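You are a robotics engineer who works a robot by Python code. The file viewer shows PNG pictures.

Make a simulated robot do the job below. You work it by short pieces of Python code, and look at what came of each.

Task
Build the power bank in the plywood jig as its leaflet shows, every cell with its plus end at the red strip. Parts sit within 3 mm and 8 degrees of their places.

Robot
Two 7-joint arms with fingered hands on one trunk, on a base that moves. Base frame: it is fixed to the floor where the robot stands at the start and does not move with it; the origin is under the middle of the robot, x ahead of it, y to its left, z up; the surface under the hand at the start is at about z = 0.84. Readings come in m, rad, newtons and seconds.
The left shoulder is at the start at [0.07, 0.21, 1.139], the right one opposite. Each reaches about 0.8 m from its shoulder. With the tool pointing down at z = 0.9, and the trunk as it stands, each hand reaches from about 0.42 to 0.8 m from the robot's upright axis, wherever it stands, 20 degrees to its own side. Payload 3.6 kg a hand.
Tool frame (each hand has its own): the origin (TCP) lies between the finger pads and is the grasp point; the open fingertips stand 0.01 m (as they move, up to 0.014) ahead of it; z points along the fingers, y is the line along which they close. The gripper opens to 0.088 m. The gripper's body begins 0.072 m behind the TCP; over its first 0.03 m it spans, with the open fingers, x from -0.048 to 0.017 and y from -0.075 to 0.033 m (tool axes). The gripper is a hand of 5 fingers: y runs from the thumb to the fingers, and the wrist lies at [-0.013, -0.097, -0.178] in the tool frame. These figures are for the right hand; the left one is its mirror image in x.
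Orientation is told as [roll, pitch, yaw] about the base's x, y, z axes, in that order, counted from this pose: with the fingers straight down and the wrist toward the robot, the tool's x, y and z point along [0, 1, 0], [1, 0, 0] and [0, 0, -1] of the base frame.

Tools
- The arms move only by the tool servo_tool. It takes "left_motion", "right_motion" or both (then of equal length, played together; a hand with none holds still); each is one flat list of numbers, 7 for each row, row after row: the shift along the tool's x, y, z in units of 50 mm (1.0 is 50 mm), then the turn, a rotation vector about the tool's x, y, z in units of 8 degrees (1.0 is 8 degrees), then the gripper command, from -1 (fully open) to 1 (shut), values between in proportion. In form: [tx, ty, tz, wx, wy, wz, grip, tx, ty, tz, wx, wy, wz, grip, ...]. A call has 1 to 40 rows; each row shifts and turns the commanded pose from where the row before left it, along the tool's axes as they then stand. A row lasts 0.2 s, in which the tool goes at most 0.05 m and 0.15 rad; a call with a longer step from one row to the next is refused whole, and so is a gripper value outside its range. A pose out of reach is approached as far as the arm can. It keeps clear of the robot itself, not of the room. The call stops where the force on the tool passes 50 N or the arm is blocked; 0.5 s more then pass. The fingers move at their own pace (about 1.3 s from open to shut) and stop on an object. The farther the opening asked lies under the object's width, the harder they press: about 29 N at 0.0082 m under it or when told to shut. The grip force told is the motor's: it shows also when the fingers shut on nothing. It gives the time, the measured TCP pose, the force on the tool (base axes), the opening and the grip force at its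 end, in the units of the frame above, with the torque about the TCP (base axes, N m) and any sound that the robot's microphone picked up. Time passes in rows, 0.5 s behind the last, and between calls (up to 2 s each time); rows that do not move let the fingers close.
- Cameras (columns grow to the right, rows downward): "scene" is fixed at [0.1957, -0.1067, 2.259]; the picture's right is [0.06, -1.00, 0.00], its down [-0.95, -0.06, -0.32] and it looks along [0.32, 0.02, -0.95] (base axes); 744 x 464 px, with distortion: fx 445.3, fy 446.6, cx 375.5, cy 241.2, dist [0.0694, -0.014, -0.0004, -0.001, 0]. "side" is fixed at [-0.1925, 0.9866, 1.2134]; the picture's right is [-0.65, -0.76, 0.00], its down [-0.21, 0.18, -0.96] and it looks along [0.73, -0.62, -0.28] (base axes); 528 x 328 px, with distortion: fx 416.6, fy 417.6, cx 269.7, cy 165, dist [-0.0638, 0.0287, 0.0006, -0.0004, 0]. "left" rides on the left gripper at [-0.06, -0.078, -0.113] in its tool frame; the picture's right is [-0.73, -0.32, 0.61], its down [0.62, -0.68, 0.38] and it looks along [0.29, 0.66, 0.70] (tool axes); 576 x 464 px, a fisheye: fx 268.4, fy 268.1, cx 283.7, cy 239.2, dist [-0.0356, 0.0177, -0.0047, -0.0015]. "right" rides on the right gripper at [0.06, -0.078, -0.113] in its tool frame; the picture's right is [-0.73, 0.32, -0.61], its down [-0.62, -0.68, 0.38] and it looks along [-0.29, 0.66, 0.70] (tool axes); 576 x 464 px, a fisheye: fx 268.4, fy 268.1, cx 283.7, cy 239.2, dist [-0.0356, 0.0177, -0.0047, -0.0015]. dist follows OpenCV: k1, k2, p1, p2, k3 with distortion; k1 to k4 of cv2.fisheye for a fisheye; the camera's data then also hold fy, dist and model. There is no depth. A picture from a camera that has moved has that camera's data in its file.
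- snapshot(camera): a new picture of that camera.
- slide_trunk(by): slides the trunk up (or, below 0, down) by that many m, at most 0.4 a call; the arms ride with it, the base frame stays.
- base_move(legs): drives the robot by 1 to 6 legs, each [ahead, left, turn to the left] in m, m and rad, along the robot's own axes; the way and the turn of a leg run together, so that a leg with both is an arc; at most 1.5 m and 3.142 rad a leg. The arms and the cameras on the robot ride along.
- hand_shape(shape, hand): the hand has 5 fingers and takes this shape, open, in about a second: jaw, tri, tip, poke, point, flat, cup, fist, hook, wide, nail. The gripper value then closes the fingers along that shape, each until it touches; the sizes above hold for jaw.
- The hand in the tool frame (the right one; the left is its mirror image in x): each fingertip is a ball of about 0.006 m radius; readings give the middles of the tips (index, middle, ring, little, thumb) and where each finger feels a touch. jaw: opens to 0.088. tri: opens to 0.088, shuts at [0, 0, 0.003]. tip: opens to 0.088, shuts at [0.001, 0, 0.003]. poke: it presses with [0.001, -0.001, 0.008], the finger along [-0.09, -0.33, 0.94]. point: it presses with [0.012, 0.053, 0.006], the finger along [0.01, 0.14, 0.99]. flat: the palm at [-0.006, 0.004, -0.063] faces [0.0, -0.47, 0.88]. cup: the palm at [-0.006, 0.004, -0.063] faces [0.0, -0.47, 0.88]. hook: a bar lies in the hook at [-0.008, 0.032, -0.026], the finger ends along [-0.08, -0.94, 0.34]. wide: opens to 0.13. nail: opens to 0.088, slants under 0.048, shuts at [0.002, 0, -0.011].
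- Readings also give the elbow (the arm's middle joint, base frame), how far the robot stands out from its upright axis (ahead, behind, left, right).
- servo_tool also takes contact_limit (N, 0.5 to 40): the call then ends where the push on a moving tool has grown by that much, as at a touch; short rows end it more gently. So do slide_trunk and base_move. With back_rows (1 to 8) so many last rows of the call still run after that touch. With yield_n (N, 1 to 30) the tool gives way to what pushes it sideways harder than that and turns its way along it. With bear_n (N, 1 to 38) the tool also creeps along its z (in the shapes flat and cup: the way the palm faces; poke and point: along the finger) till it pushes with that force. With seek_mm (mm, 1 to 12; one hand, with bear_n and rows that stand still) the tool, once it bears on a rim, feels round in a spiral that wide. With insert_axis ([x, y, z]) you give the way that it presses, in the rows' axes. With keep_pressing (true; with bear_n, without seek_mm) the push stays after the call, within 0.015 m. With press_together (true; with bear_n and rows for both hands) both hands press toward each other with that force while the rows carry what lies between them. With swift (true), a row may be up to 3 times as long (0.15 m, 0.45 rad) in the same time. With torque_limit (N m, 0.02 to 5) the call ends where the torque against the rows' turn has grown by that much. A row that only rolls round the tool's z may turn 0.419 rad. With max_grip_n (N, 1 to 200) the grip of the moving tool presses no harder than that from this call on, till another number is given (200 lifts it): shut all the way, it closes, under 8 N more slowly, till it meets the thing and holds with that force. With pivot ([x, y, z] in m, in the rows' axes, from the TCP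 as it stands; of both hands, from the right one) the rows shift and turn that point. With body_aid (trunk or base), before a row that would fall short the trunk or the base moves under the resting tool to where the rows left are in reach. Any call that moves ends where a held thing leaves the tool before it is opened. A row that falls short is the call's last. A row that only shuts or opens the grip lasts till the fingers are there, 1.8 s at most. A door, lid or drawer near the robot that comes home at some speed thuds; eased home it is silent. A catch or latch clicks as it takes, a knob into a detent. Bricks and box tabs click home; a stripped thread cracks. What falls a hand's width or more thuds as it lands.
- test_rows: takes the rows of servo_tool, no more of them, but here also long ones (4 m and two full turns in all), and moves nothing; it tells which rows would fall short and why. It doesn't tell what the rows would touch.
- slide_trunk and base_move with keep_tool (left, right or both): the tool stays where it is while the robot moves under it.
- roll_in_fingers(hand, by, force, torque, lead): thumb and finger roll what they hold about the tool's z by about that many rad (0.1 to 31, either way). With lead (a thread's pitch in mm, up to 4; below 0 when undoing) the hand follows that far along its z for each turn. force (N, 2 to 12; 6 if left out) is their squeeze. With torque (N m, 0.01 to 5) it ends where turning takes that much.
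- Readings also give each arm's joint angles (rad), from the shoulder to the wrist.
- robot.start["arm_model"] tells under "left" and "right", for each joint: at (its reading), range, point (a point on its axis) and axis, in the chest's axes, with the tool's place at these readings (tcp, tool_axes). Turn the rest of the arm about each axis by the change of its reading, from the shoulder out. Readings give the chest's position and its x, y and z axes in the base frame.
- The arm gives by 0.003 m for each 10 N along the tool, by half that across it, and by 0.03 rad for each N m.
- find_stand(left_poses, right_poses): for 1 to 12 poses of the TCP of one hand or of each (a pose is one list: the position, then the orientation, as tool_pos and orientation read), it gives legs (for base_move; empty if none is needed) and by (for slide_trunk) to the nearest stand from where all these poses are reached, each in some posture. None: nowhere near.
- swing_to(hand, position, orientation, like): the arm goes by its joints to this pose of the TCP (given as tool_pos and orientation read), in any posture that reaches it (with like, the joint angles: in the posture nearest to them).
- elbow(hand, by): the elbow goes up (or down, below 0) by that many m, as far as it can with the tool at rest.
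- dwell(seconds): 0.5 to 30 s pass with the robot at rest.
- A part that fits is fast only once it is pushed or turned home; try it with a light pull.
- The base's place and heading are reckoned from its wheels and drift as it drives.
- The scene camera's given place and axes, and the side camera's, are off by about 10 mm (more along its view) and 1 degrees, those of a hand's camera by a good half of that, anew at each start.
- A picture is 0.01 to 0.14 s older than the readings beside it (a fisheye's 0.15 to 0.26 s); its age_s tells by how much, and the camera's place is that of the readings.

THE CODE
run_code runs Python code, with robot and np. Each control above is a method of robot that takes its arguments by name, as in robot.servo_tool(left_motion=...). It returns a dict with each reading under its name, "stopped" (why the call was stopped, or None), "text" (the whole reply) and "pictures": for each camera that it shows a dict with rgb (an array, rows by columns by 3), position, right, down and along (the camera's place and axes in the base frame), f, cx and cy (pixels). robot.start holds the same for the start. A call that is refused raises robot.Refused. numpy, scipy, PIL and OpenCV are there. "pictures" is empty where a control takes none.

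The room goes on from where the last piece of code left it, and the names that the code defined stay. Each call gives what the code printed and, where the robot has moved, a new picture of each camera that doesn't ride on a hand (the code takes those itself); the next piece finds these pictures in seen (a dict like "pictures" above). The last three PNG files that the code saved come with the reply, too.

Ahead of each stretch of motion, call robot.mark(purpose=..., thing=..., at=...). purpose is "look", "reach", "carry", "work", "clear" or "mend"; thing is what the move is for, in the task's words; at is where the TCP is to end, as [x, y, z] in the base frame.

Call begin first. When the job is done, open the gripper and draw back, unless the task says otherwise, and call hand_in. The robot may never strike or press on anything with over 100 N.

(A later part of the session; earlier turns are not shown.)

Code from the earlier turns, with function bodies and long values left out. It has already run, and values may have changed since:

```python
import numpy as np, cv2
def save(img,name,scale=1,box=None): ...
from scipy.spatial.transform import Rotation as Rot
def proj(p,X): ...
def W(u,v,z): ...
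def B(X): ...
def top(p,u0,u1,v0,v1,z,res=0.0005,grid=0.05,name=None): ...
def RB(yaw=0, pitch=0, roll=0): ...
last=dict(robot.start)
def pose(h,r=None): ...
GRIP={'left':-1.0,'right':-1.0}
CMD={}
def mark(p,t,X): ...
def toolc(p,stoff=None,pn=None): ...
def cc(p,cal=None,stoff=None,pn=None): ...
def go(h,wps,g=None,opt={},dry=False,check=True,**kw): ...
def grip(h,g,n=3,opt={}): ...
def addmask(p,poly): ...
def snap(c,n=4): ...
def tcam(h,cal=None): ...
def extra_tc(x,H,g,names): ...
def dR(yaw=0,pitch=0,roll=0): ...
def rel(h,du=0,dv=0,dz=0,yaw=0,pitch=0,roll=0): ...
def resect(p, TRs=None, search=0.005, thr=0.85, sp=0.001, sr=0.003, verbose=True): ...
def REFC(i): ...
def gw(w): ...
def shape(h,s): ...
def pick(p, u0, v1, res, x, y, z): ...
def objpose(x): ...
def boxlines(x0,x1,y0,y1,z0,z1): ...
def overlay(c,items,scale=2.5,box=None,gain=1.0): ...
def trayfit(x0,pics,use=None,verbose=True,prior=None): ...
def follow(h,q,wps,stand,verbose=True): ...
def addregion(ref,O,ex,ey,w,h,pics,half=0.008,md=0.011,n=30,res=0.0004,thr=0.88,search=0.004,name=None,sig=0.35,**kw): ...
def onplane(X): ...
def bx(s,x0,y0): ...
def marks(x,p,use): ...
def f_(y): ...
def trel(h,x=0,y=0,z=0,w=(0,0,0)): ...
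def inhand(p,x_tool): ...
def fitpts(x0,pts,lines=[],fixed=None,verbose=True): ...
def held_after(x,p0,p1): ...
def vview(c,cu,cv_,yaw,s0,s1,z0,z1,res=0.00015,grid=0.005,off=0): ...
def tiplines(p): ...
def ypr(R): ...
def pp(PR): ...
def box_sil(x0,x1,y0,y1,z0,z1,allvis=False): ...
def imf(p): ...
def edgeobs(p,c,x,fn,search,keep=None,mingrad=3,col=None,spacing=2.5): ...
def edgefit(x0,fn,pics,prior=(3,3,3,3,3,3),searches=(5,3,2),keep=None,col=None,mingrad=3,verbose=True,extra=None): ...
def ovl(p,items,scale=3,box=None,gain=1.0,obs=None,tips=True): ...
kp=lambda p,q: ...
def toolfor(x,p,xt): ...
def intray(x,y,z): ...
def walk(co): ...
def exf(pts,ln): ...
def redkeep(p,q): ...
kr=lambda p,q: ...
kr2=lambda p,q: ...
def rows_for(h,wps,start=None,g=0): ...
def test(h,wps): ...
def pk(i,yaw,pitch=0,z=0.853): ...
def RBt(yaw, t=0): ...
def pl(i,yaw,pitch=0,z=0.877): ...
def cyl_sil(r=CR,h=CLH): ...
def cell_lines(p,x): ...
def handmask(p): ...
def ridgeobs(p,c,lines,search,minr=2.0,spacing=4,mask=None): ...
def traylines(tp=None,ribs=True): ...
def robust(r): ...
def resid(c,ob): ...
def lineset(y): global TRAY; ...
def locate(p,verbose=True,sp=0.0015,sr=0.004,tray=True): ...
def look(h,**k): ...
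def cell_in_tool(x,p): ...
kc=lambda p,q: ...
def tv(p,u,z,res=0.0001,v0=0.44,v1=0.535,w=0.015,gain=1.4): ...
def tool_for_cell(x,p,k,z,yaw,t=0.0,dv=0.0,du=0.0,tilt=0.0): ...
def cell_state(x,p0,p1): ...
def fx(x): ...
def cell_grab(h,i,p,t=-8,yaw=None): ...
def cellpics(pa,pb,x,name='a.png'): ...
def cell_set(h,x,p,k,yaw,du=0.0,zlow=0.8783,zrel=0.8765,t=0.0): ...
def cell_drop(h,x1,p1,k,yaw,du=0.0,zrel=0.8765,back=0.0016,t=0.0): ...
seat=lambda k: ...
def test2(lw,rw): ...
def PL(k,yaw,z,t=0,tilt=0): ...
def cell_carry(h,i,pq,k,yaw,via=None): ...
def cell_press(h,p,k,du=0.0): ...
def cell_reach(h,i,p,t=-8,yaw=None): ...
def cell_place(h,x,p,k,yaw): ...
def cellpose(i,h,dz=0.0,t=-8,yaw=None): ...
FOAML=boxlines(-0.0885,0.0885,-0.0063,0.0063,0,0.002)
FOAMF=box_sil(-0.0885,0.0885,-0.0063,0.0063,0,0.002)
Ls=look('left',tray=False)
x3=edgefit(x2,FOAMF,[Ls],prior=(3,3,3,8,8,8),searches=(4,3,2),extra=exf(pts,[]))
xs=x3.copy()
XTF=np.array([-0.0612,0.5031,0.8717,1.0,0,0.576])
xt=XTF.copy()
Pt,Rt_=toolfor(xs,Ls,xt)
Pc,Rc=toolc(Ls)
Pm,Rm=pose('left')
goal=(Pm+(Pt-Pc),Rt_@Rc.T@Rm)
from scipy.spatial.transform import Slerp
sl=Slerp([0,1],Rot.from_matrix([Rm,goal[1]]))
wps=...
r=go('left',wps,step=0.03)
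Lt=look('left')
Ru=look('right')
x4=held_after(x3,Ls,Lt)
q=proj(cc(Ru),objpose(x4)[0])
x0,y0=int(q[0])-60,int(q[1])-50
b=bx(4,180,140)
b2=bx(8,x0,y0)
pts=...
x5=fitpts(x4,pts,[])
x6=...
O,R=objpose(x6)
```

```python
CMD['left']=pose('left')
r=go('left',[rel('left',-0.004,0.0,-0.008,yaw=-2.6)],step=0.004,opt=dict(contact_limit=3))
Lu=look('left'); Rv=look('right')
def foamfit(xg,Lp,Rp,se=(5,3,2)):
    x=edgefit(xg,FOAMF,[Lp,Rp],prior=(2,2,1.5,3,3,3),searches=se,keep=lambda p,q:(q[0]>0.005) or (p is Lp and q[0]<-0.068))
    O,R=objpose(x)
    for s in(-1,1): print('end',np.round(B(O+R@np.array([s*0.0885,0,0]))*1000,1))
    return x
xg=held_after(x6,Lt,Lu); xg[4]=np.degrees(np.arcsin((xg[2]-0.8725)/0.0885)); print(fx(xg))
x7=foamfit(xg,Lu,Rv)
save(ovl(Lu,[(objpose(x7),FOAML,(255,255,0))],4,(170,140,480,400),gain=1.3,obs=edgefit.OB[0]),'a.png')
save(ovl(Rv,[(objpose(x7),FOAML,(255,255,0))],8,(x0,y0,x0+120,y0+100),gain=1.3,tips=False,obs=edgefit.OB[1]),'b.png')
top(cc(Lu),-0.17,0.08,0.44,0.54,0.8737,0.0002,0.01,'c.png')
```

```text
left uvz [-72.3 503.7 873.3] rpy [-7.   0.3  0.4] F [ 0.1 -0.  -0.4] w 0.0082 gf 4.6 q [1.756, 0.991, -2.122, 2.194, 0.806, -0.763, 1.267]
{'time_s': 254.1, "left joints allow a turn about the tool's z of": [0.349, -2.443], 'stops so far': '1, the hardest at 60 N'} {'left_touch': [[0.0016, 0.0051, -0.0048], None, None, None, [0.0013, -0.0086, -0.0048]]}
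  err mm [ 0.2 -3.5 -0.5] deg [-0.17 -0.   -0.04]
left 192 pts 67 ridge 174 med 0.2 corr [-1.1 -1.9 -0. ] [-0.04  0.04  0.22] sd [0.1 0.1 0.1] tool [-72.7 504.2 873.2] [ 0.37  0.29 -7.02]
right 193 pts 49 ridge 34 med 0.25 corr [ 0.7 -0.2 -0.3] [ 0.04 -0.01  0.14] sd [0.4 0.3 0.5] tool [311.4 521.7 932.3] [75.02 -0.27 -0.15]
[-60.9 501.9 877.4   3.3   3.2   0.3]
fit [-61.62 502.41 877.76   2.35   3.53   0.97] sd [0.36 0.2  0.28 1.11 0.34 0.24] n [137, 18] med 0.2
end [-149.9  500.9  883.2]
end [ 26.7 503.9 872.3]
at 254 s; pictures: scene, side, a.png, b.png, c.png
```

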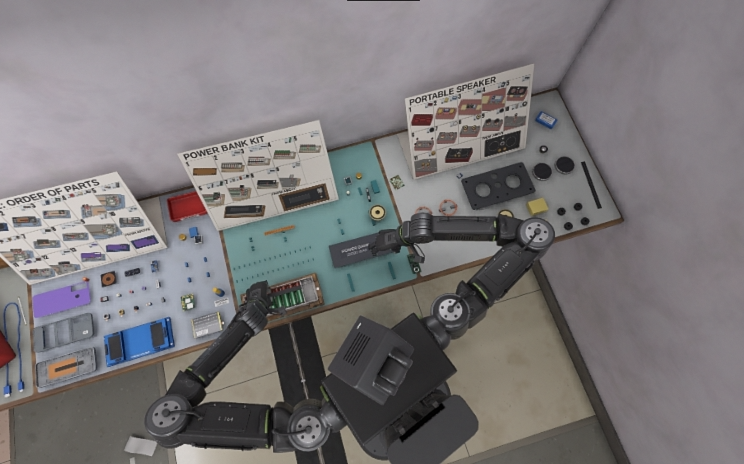

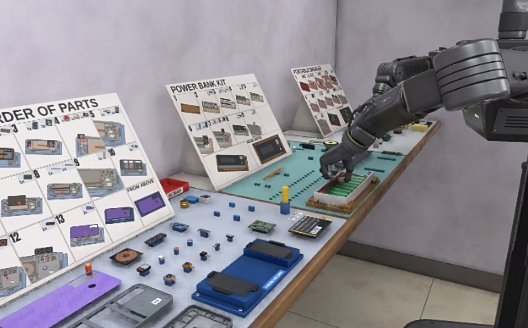

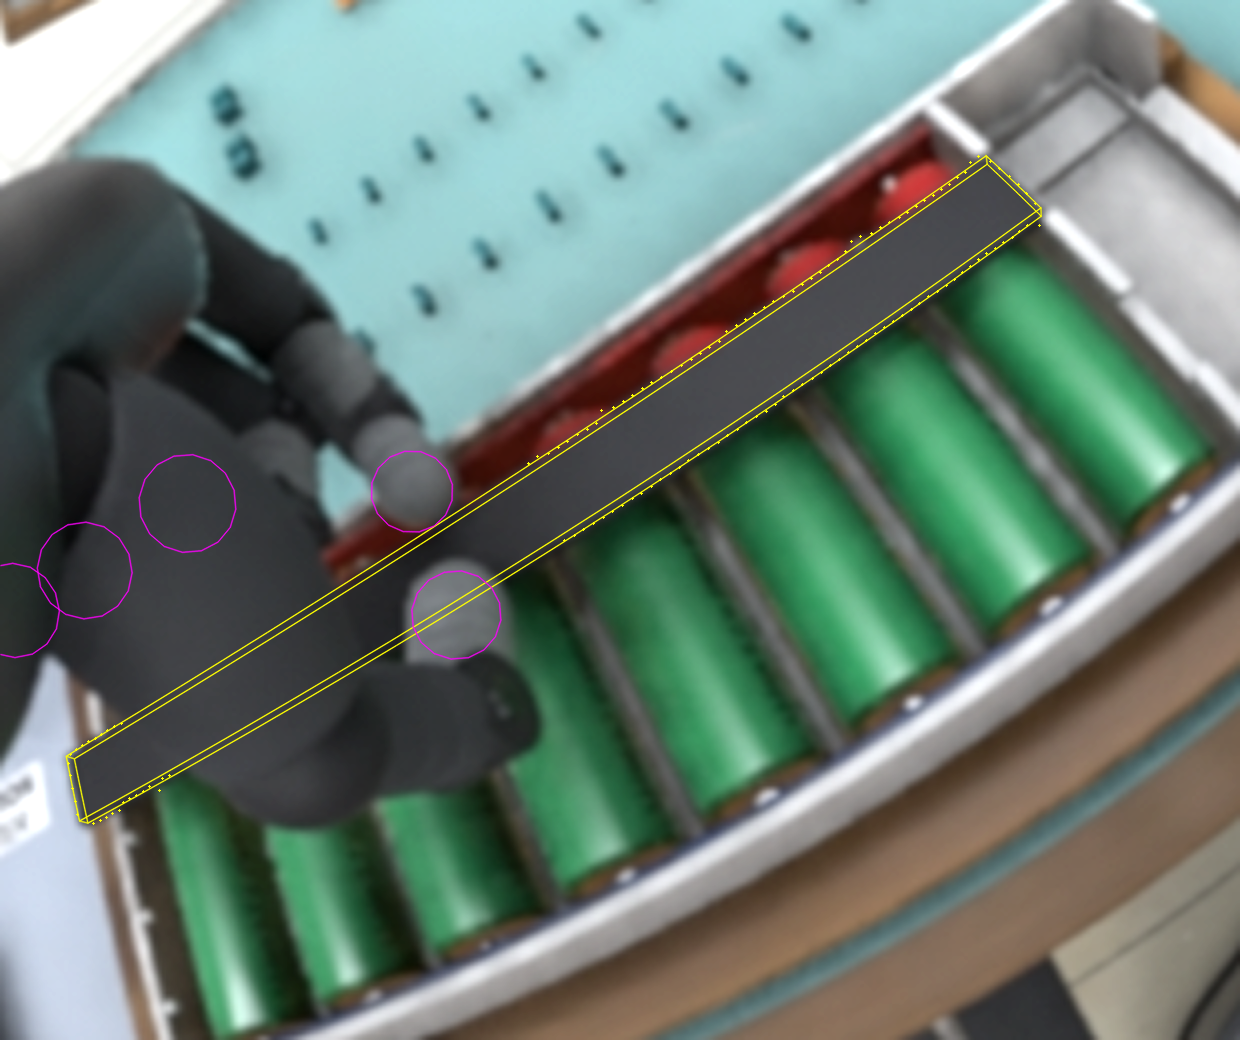

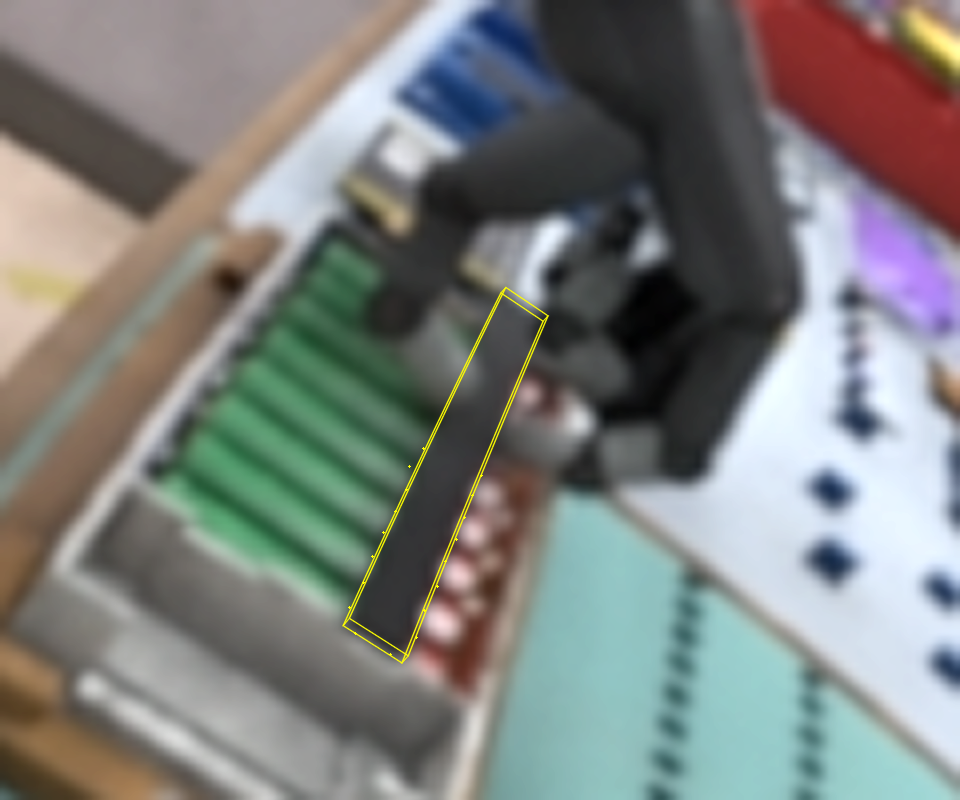

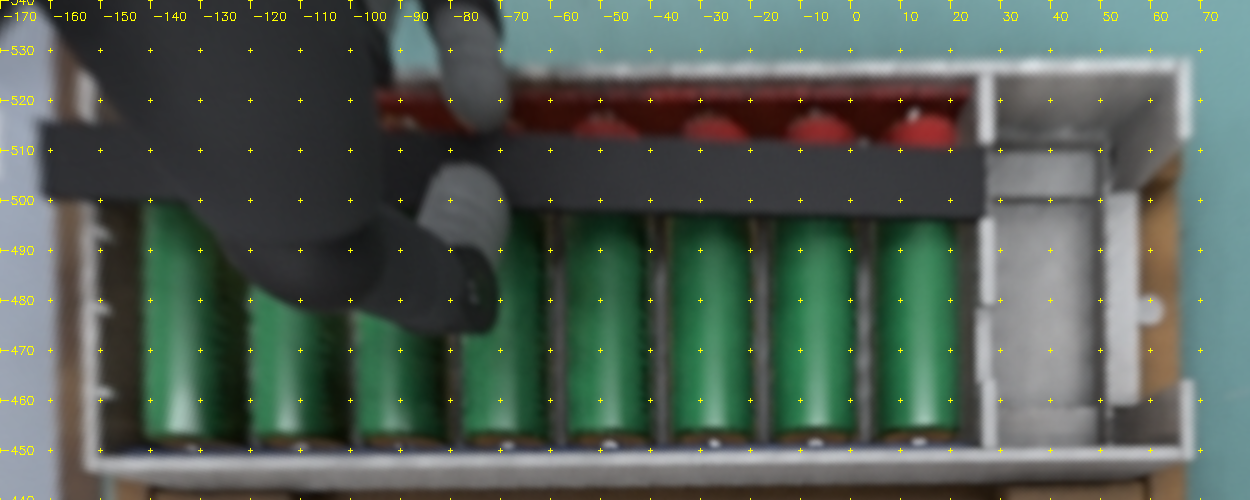

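```python
CMD['left']=pose('left')
r=go('left',[rel('left',0.0006,0.0007,-0.003,yaw=-0.2),rel('left',0.0006,0.0007,-0.011,yaw=-0.2)],step=0.002,opt=dict(contact_limit=6))
print(r['text'][-300:])
Lv=look('left'); Rw=look('right')
xg=held_after(x7,Lu,Lv); xg[4]=np.degrees(np.arcsin((xg[2]-0.872)/0.0885)); print(fx(xg))
x8=foamfit(xg,Lv,Rw)
save(ovl(Lv,[(objpose(x8),FOAML,(255,255,0))],4,(170,140,480,400),gain=1.3,obs=edgefit.OB[0]),'a.png')
save(ovl(Rw,[(objpose(x8),FOAML,(255,255,0))],8,(x0,y0,x0+120,y0+100),gain=1.3,tips=False,obs=edgefit.OB[1]),'b.png')
top(cc(Lv),-0.17,0.08,0.44,0.54,0.8737,0.0002,0.01,'c.png')
```

```text
STOPPED stopped in row 7 (left hand): the force on the tool changed by as much as was asked; the commanded pose now lies on the row's line, as far along as the tool got
left uvz [-71.9 506.9 866. ] rpy [-6.9  0.2  0.4] F [ 0.7 -0.4  2. ] w 0.0086 gf 5.0 q [1.731, 0.984, -2.119, 2.183, 0.784, -0.757, 1.278]
{'time_s': 256.1, "left joints allow a turn about the tool's z of": [0.349, -2.443], 'stops so far': '1, the hardest at 60 N', 'stopped in row 7 (left hand)': "the force on the tool changed by as much as was asked; the commanded pose now lies on the row's line, as far along as the tool got"} {'left_touch': [[0.0002, 0.0053, -0.0059], None, None, None, [0.0014, -0.0087, -0.0045]]}
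  err mm [-0.2  2.5  3.7] deg [0.11 0.06 0.2 ]
1675, 1.142]
chest axes: [[0.7707, 0.6372, -0.0016], [-0.6372, 0.7707, 0.0005], [0.0016, 0.0007, 1.0]]
stops so far: 1, the hardest at 60 N
stopped in row 7 (left hand): the force on the tool changed by as much as was asked; the commanded pose now lies on the row's line, as far along as the tool got
left 194 pts 61 ridge 186 med 0.19 corr [-0.5 -1.4 -0.6] [-0.01 -0.01  0.12] sd [0.1 0.1 0.1] tool [-72.4 505.1 866.1] [ 0.27  0.26 -6.96]
right 195 pts 48 ridge 35 med 0.28 corr [ 0.6 -0.2 -0.4] [ 0.05 -0.03  0.14] sd [0.4 0.3 0.5] tool [311.6 521.6 932. ] [75.01 -0.28 -0.16]
[-61.4 503.3 870.6   2.4  -0.9   0.9]
fit [-60.89 502.88 872.35  -1.7    0.32   0.87] sd [0.36 0.22 0.3  0.95 0.36 0.26] n [137, 16] med 0.21
end [-149.4  501.5  872.8]
end [ 27.6 504.2 871.8]
at 256 s; pictures: scene, side, a.png, b.png, c.png
```

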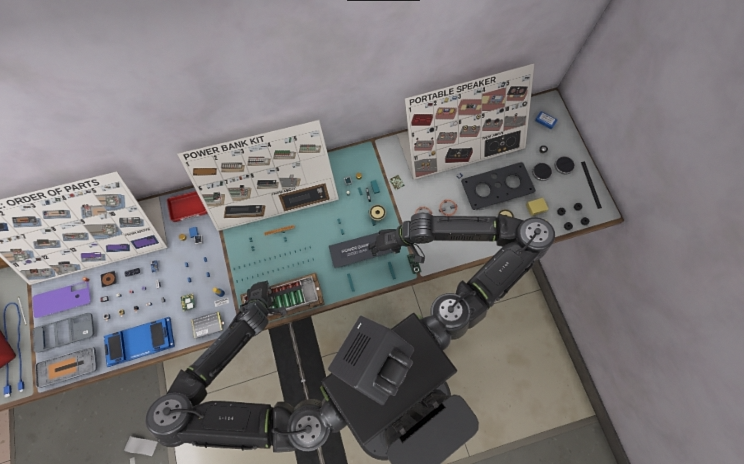

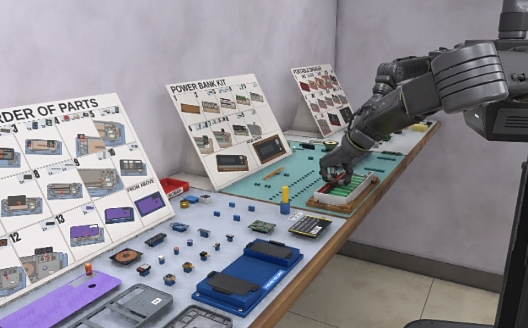

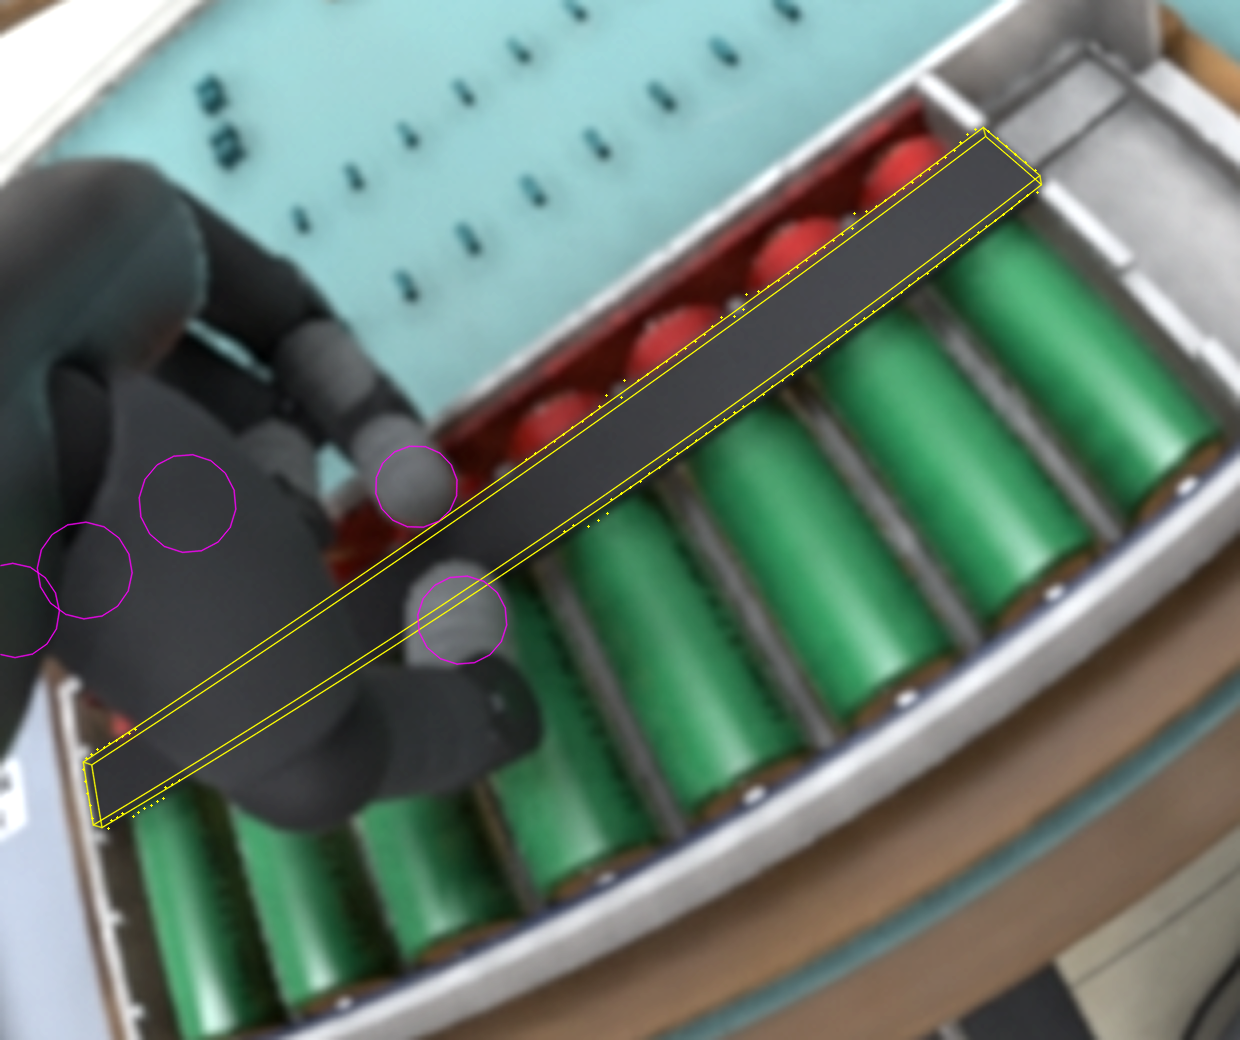

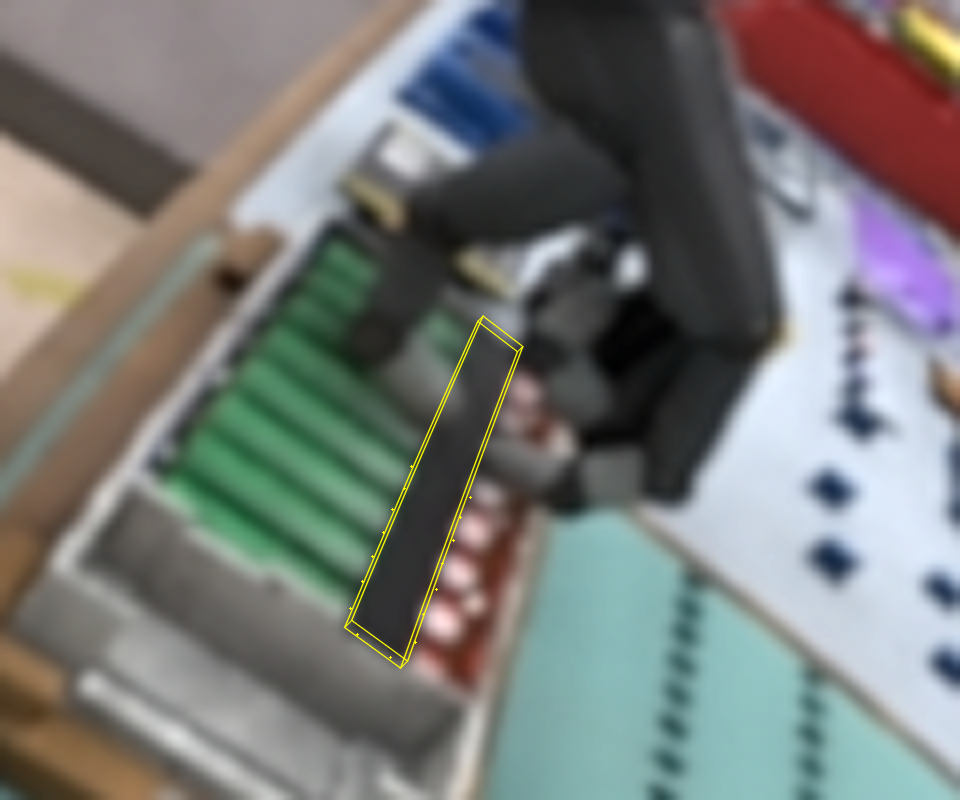

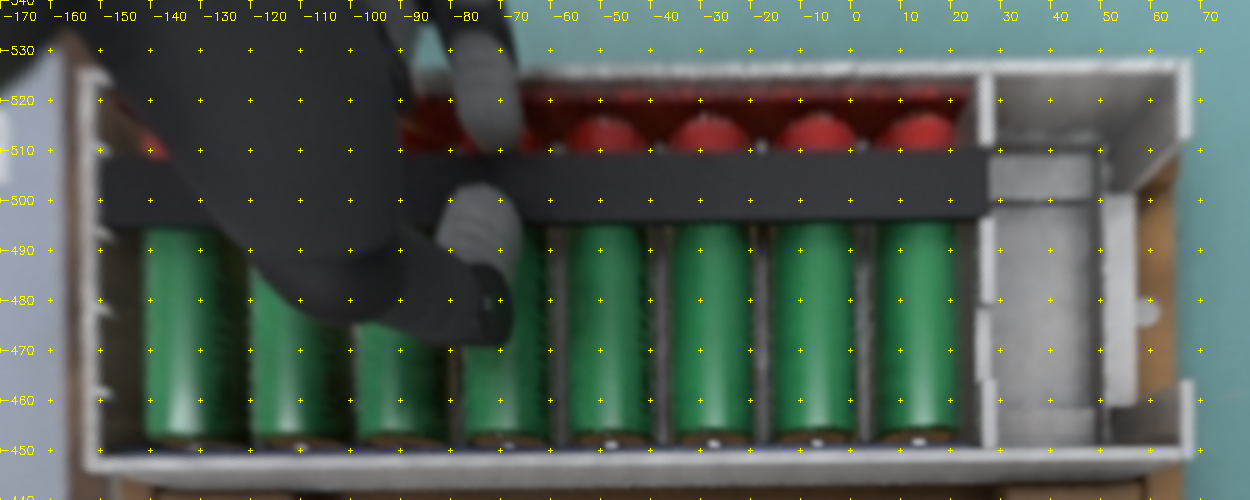

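```python
mark('work','foam strip',CMD['left'][0]+W(0,-0.005,0.002))
r=grip('left',gw(0.018),2)
CMD['left']=pose('left')
r=go('left',[rel('left',0,0,0.007)],step=0.007)
r=go('left',[rel('left',0.003,-0.005,0.0)],g=gw(0.001),nmin=3)
print(r['left_fingertips'])
Lw=look('left'); 
x9=foamfit(x8,Lw,Rw,se=(2,))
save(ovl(Lw,[(objpose(x8),FOAML,(255,255,0))],4,(170,140,480,400),gain=1.3),'a.png')
P,R=toolc(Lw)
for t in (0,4): print(np.round(B(P+R@np.array(r['left_fingertips'][t]))*1000,1))
```

```text
left uvz [-72.1 506.5 865.7] rpy [-7.   0.2  0.4] F [-0.1 -0.7  1.2] w 0.0193 gf 0.1 q [1.73, 0.984, -2.119, 2.183, 0.78, -0.757, 1.278]
{'time_s': 257.2, "left joints allow a turn about the tool's z of": [0.349, -2.443], 'stops so far': '1, the hardest at 60 N'} {'left_mean force': [-0.24, -0.61, 1.75], 'left_touch': [[-0.0007, 0.0199, -0.0073], None, None, None, None], 'right_mean force': [0.01, 0.01, -0.07]}
  tips [[-0.0025, 0.013, -0.0112], [0.0072, -0.0012, -0.0476], [0.0212, -0.0042, -0.0539], [0.0319, -0.0049, -0.0581], [-0.0021, -0.0169, -0.0128]]
left uvz [-72.4 505.9 873.3] rpy [-7.   0.2  0.4] F [ 0.   0.6 -0.1] w 0.0186 gf 0.1 q [1.749, 0.991, -2.115, 2.192, 0.808, -0.764, 1.262]
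{'time_s': 258.1, "left joints allow a turn about the tool's z of": [0.349, -2.443], 'stops so far': '1, the hardest at 60 N'} {}
  err mm [-0.2 -0.7  0.6] deg [0. 0. 0.]
left uvz [-69.1 501.7 873.1] rpy [-7.   0.2  0.4] F [0.5 0.  0.2] w 0.0001 gf 5.1 q [1.745, 0.997, -2.112, 2.21, 0.796, -0.777, 1.274]
{'time_s': 260.2, "left joints allow a turn about the tool's z of": [0.349, -2.443], 'stops so far': '1, the hardest at 60 N'} {}
  err mm [0.  0.2 0.4] deg [0. 0. 0.]
[[-0.0033, 0.0033, -0.0095], [0.0064, -0.003, -0.0421], [0.0214, -0.0058, -0.0482], [0.0301, -0.0078, -0.053], [-0.0017, -0.0061, -0.0125]]
left 196 pts 70 ridge 177 med 0.18 corr [ 0.5 -1.6 -0.7] [ 0.06 -0.03  0.15] sd [0.1 0.1 0.1] tool [-70.5 500.8 873. ] [ 0.28  0.26 -6.99]
fit [-60.84 502.69 872.52  -2.58   0.31   0.85] sd [0.34 0.23 0.31 0.98 0.36 0.26] n [132, 16] med 0.18
end [-149.3  501.4  873. ]
end [ 27.7 504.  872.1]
[-68.3 504.2 882.8]
[-70.3 494.8 885.6]
at 260 s; pictures: scene, side, a.png
```

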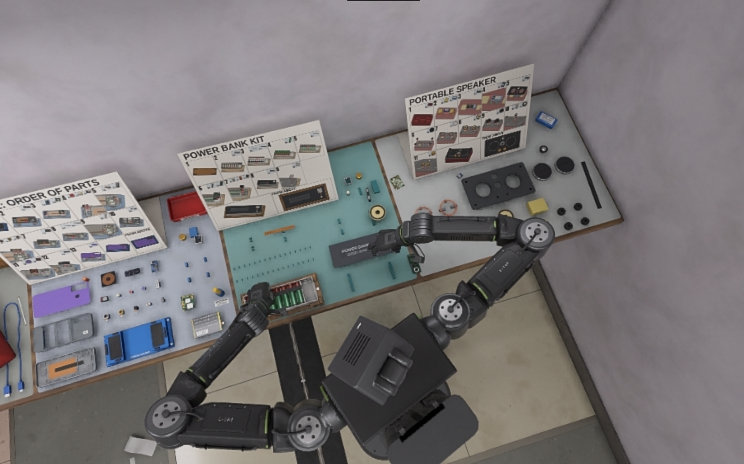

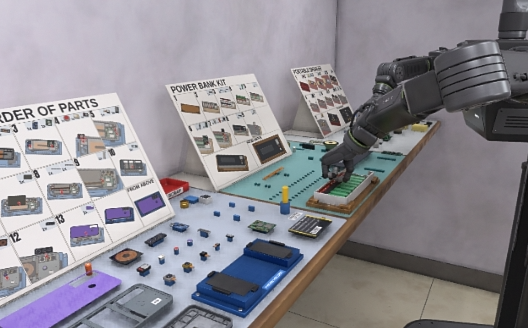

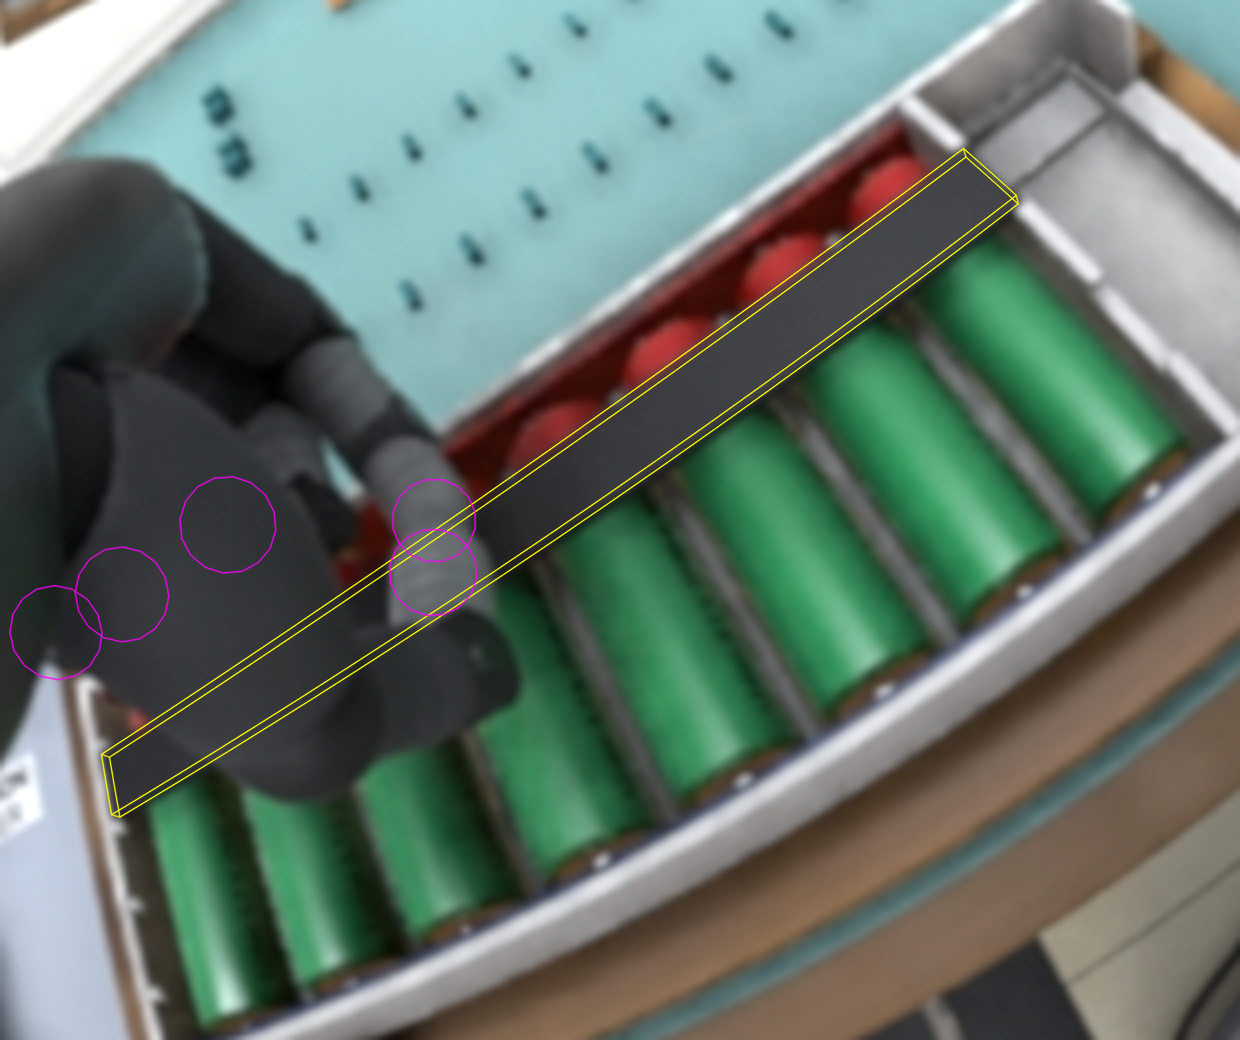

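```python
r=go('left',[rel('left',0.0,-0.001,-0.010)],step=0.002,opt=dict(contact_limit=8))
print(r['text'][-400:])
```

```text
STOPPED stopped in row 7 (left hand): the force on the tool changed by as much as was asked; the commanded pose now lies on the row's line, as far along as the tool got
left uvz [-69.3 500.7 867.2] rpy [-7.   0.2  0.3] F [ 0.1 -0.7  2.2] w 0.0001 gf 4.9 q [1.723, 0.997, -2.107, 2.208, 0.771, -0.777, 1.285]
{'time_s': 262.3, "left joints allow a turn about the tool's z of": [0.349, -2.443], 'stops so far': '1, the hardest at 60 N', 'stopped in row 7 (left hand)': "the force on the tool changed by as much as was asked; the commanded pose now lies on the row's line, as far along as the tool got"} {}
  err mm [-0.2  0.2  4.5] deg [ 0.   -0.   -0.06]
eading: [0.1867, -0.1712, 0.691]
stands out: [0.5, 0.267, 0.525, 0.583]
chest position: [0.1883, -0.1674, 1.142]
chest axes: [[0.7707, 0.6372, -0.0016], [-0.6372, 0.7707, 0.0004], [0.0015, 0.0007, 1.0]]
stops so far: 1, the hardest at 60 N
stopped in row 7 (left hand): the force on the tool changed by as much as was asked; the commanded pose now lies on the row's line, as far along as the tool got
at 262 s; pictures: scene, side
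```

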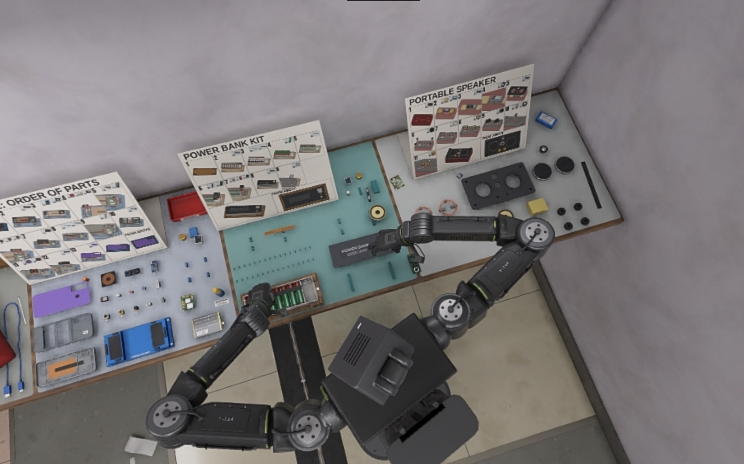

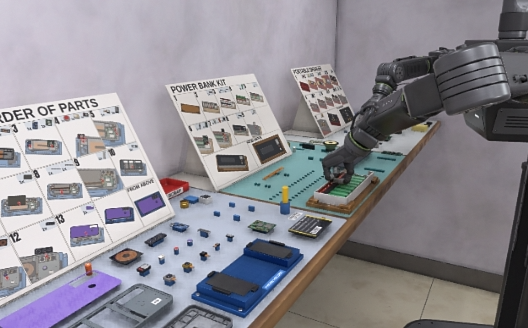

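```python
print(r['left_fingertips'], r.get('left_touch'), r['left_wrist_torque'])
Lx=look('left'); Rx=look('right')
x9=foamfit(x8,Lx,Rx,se=(2,))
save(ovl(Lx,[],4,(170,140,480,400),gain=1.5),'a.png')
save(ovl(Rx,[],10,(x0,y0,x0+120,y0+100),gain=1.6,tips=False),'b.png')
save(seen['side']['rgb'],'c.png',10,(295,140,395,220))
P,R=toolc(Lx)
for t in (0,4): print(np.round(B(P+R@np.array(r['left_fingertips'][t]))*1000,1))
```

```text
[[-0.0035, 0.0032, -0.0108], [0.0076, -0.002, -0.048], [0.0213, -0.0037, -0.0545], [0.0311, -0.0048, -0.0572], [-0.0017, -0.0061, -0.0125]] None [0.0, -0.01, 0.0]
left 197 pts 63 ridge 179 med 0.17 corr [-1.4 -1.4  0.2] [-0.01  0.05  0.16] sd [0.1 0.1 0.1] tool [-69.5 499.5 867.4] [ 0.26  0.25 -7.01]
right 198 pts 49 ridge 32 med 0.27 corr [ 0.7 -0.1 -0.5] [ 0.04 -0.01  0.15] sd [0.4 0.3 0.5] tool [311.4 521.8 932. ] [75.02 -0.26 -0.15]
fit [-60.95 502.87 872.41  -2.58   0.26   0.83] sd [0.33 0.23 0.3  0.91 0.34 0.26] n [134, 16] med 0.19
end [-149.4  501.6  872.8]
end [ 27.5 504.2 872. ]
[-67.3 502.7 878.5]
[-69.3 493.4 880. ]
at 262 s; pictures: a.png, b.png, c.png
```

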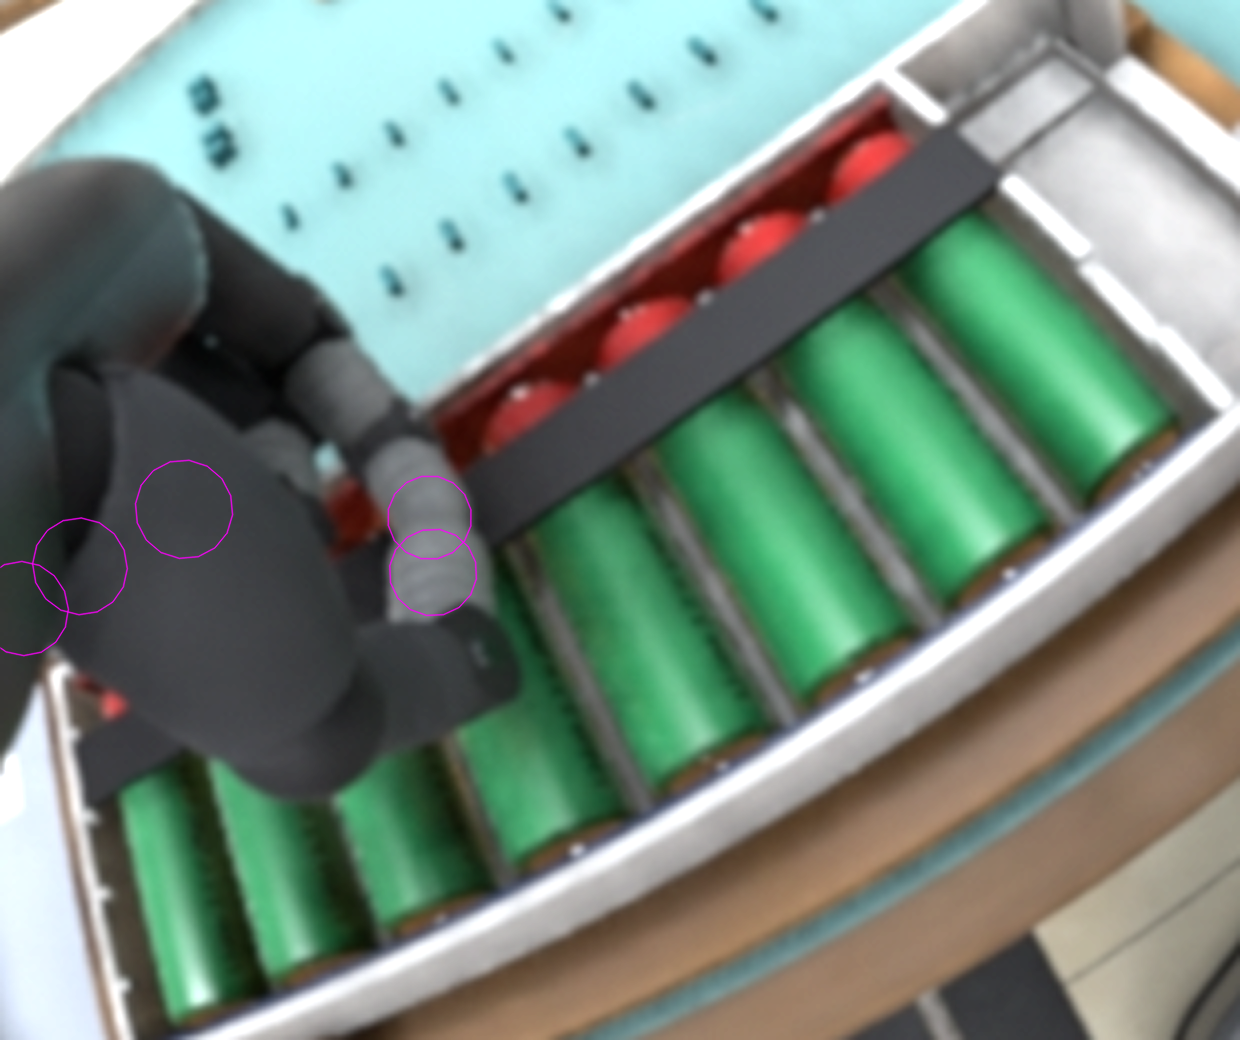

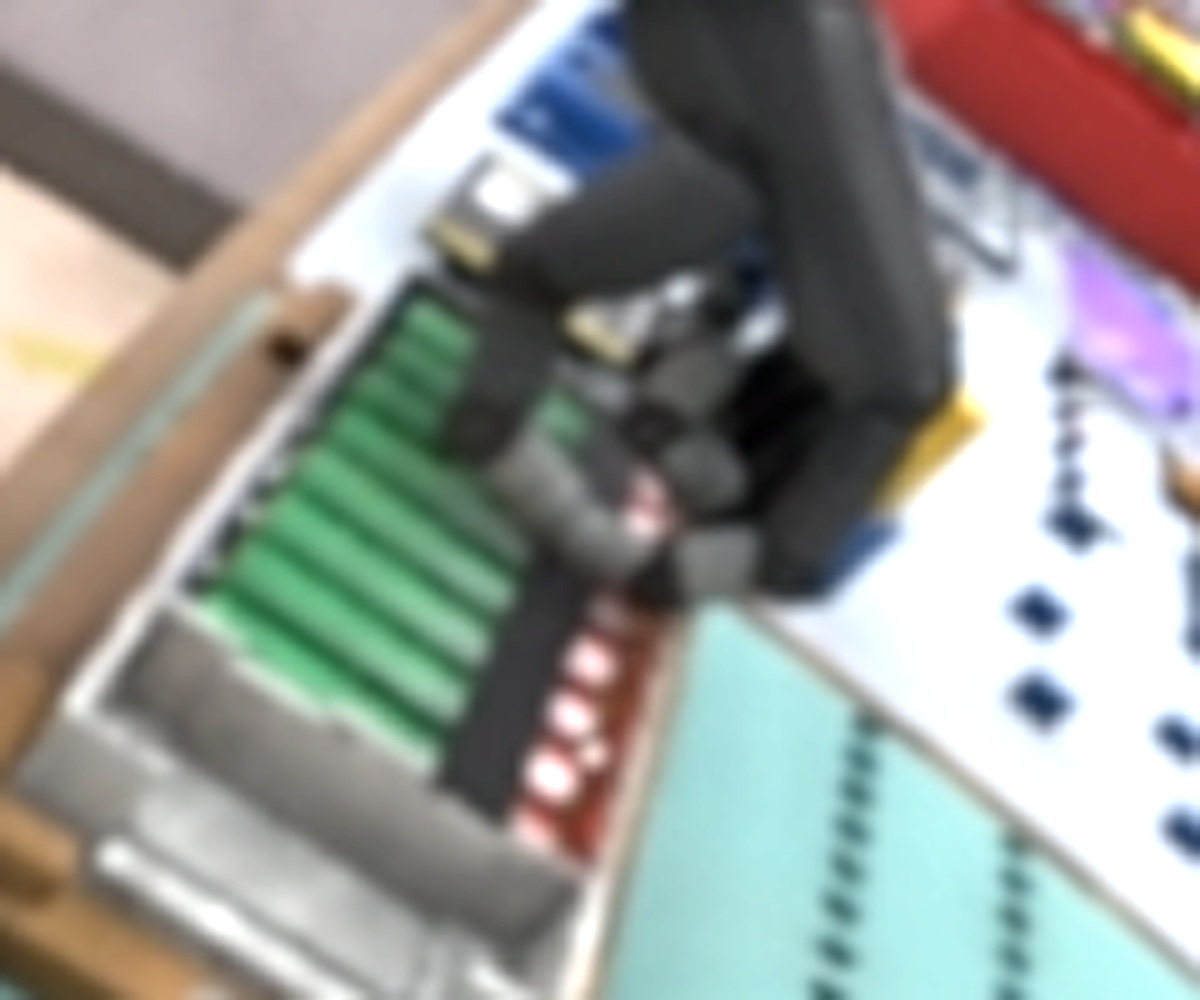

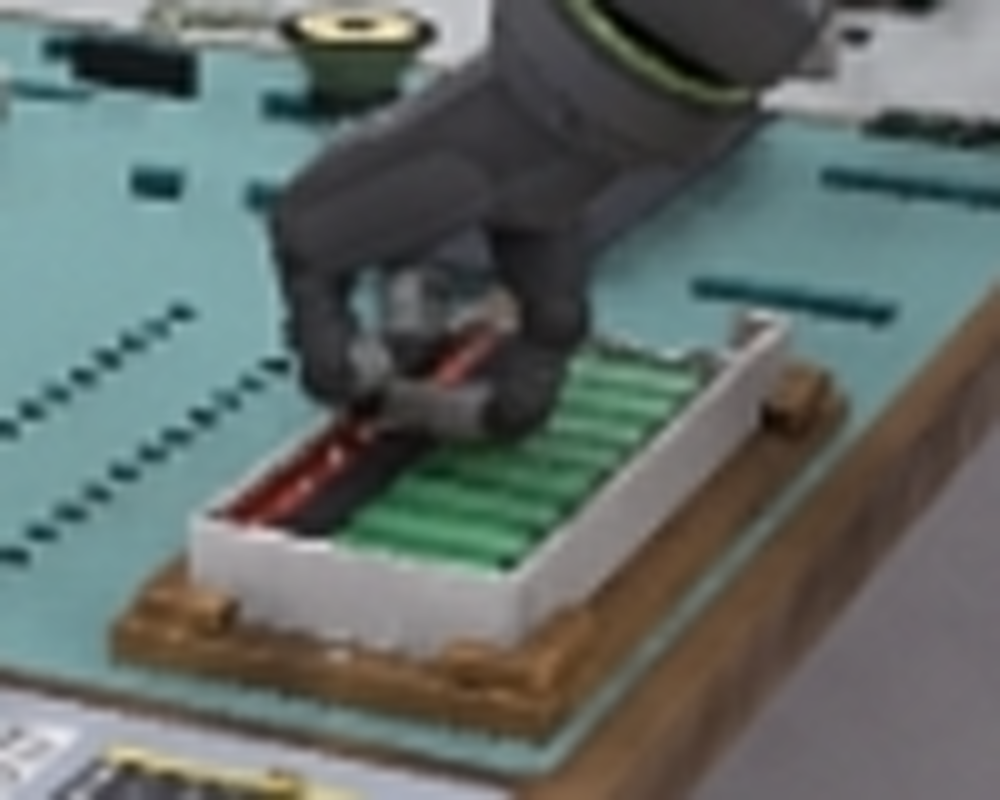

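```python
CMD['left']=pose('left')
P,R=CMD['left']
r=go('left',[(P+W(0.006,0.003,0.027),RB(0.5))],step=0.02)
r=shape('left','poke'); GRIP['left']=-1
print(last['left_fingertips'], last['left_width'])
Ly=look('left')
save(ovl(Ly,[(objpose(x9),FOAML,(255,255,0))],4,(170,140,480,400),gain=1.5),'a.png')
P,R=toolc(Ly)
for t in range(5): print(np.round(B(P+R@np.array(last['left_fingertips'][t]))*1000,1))
```

```text
left uvz [-62.1 503.8 893.5] rpy [ 0.1 -0.3  0.3] F [0.4 0.4 0. ] w 0.0001 gf 5.3 q [1.785, 0.93, -2.077, 2.264, 0.785, -0.955, 1.304]
{'time_s': 263.3, "left joints allow a turn about the tool's z of": [0.524, -2.269], 'stops so far': '1, the hardest at 60 N'} {}
  err mm [ 1.2  0.1 -0.7] deg [ 0.34  0.12 -0.16]
left uvz [-62.2 503.6 893.6] rpy [ 0.2 -0.3  0.3] F [-0.8 -0.4 -0.4] w 0.0001 gf 0.1 q [1.785, 0.93, -2.077, 2.264, 0.787, -0.956, 1.304]
{'time_s': 264.9, 'stops so far': '1, the hardest at 60 N'} {}
  tips [[-0.0003, 0.0029, 0.0025], [0.0069, -0.0031, -0.0354], [0.0208, -0.0057, -0.0425], [0.0322, -0.0084, -0.0467], [-0.0099, 0.0, -0.0315]]
[[-0.0003, 0.0029, 0.0025], [0.0069, -0.0031, -0.0354], [0.0208, -0.0057, -0.0425], [0.0322, -0.0084, -0.0467], [-0.0099, 0.0, -0.0315]] 0.0001
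left 199 pts 80 ridge 161 med 0.19 corr [-1.1 -0.9  1.2] [0.06 0.06 0.05] sd [0.1 0.1 0.1] tool [-63.  502.6 893.6] [ 0.38 -0.15  0.17]
[-62.7 505.5 891.1]
[-69.8 499.4 929. ]
[-83.6 496.6 936.1]
[-95.  493.9 940.4]
[-53.  502.6 925.1]
at 265 s; pictures: scene, side, a.png
```

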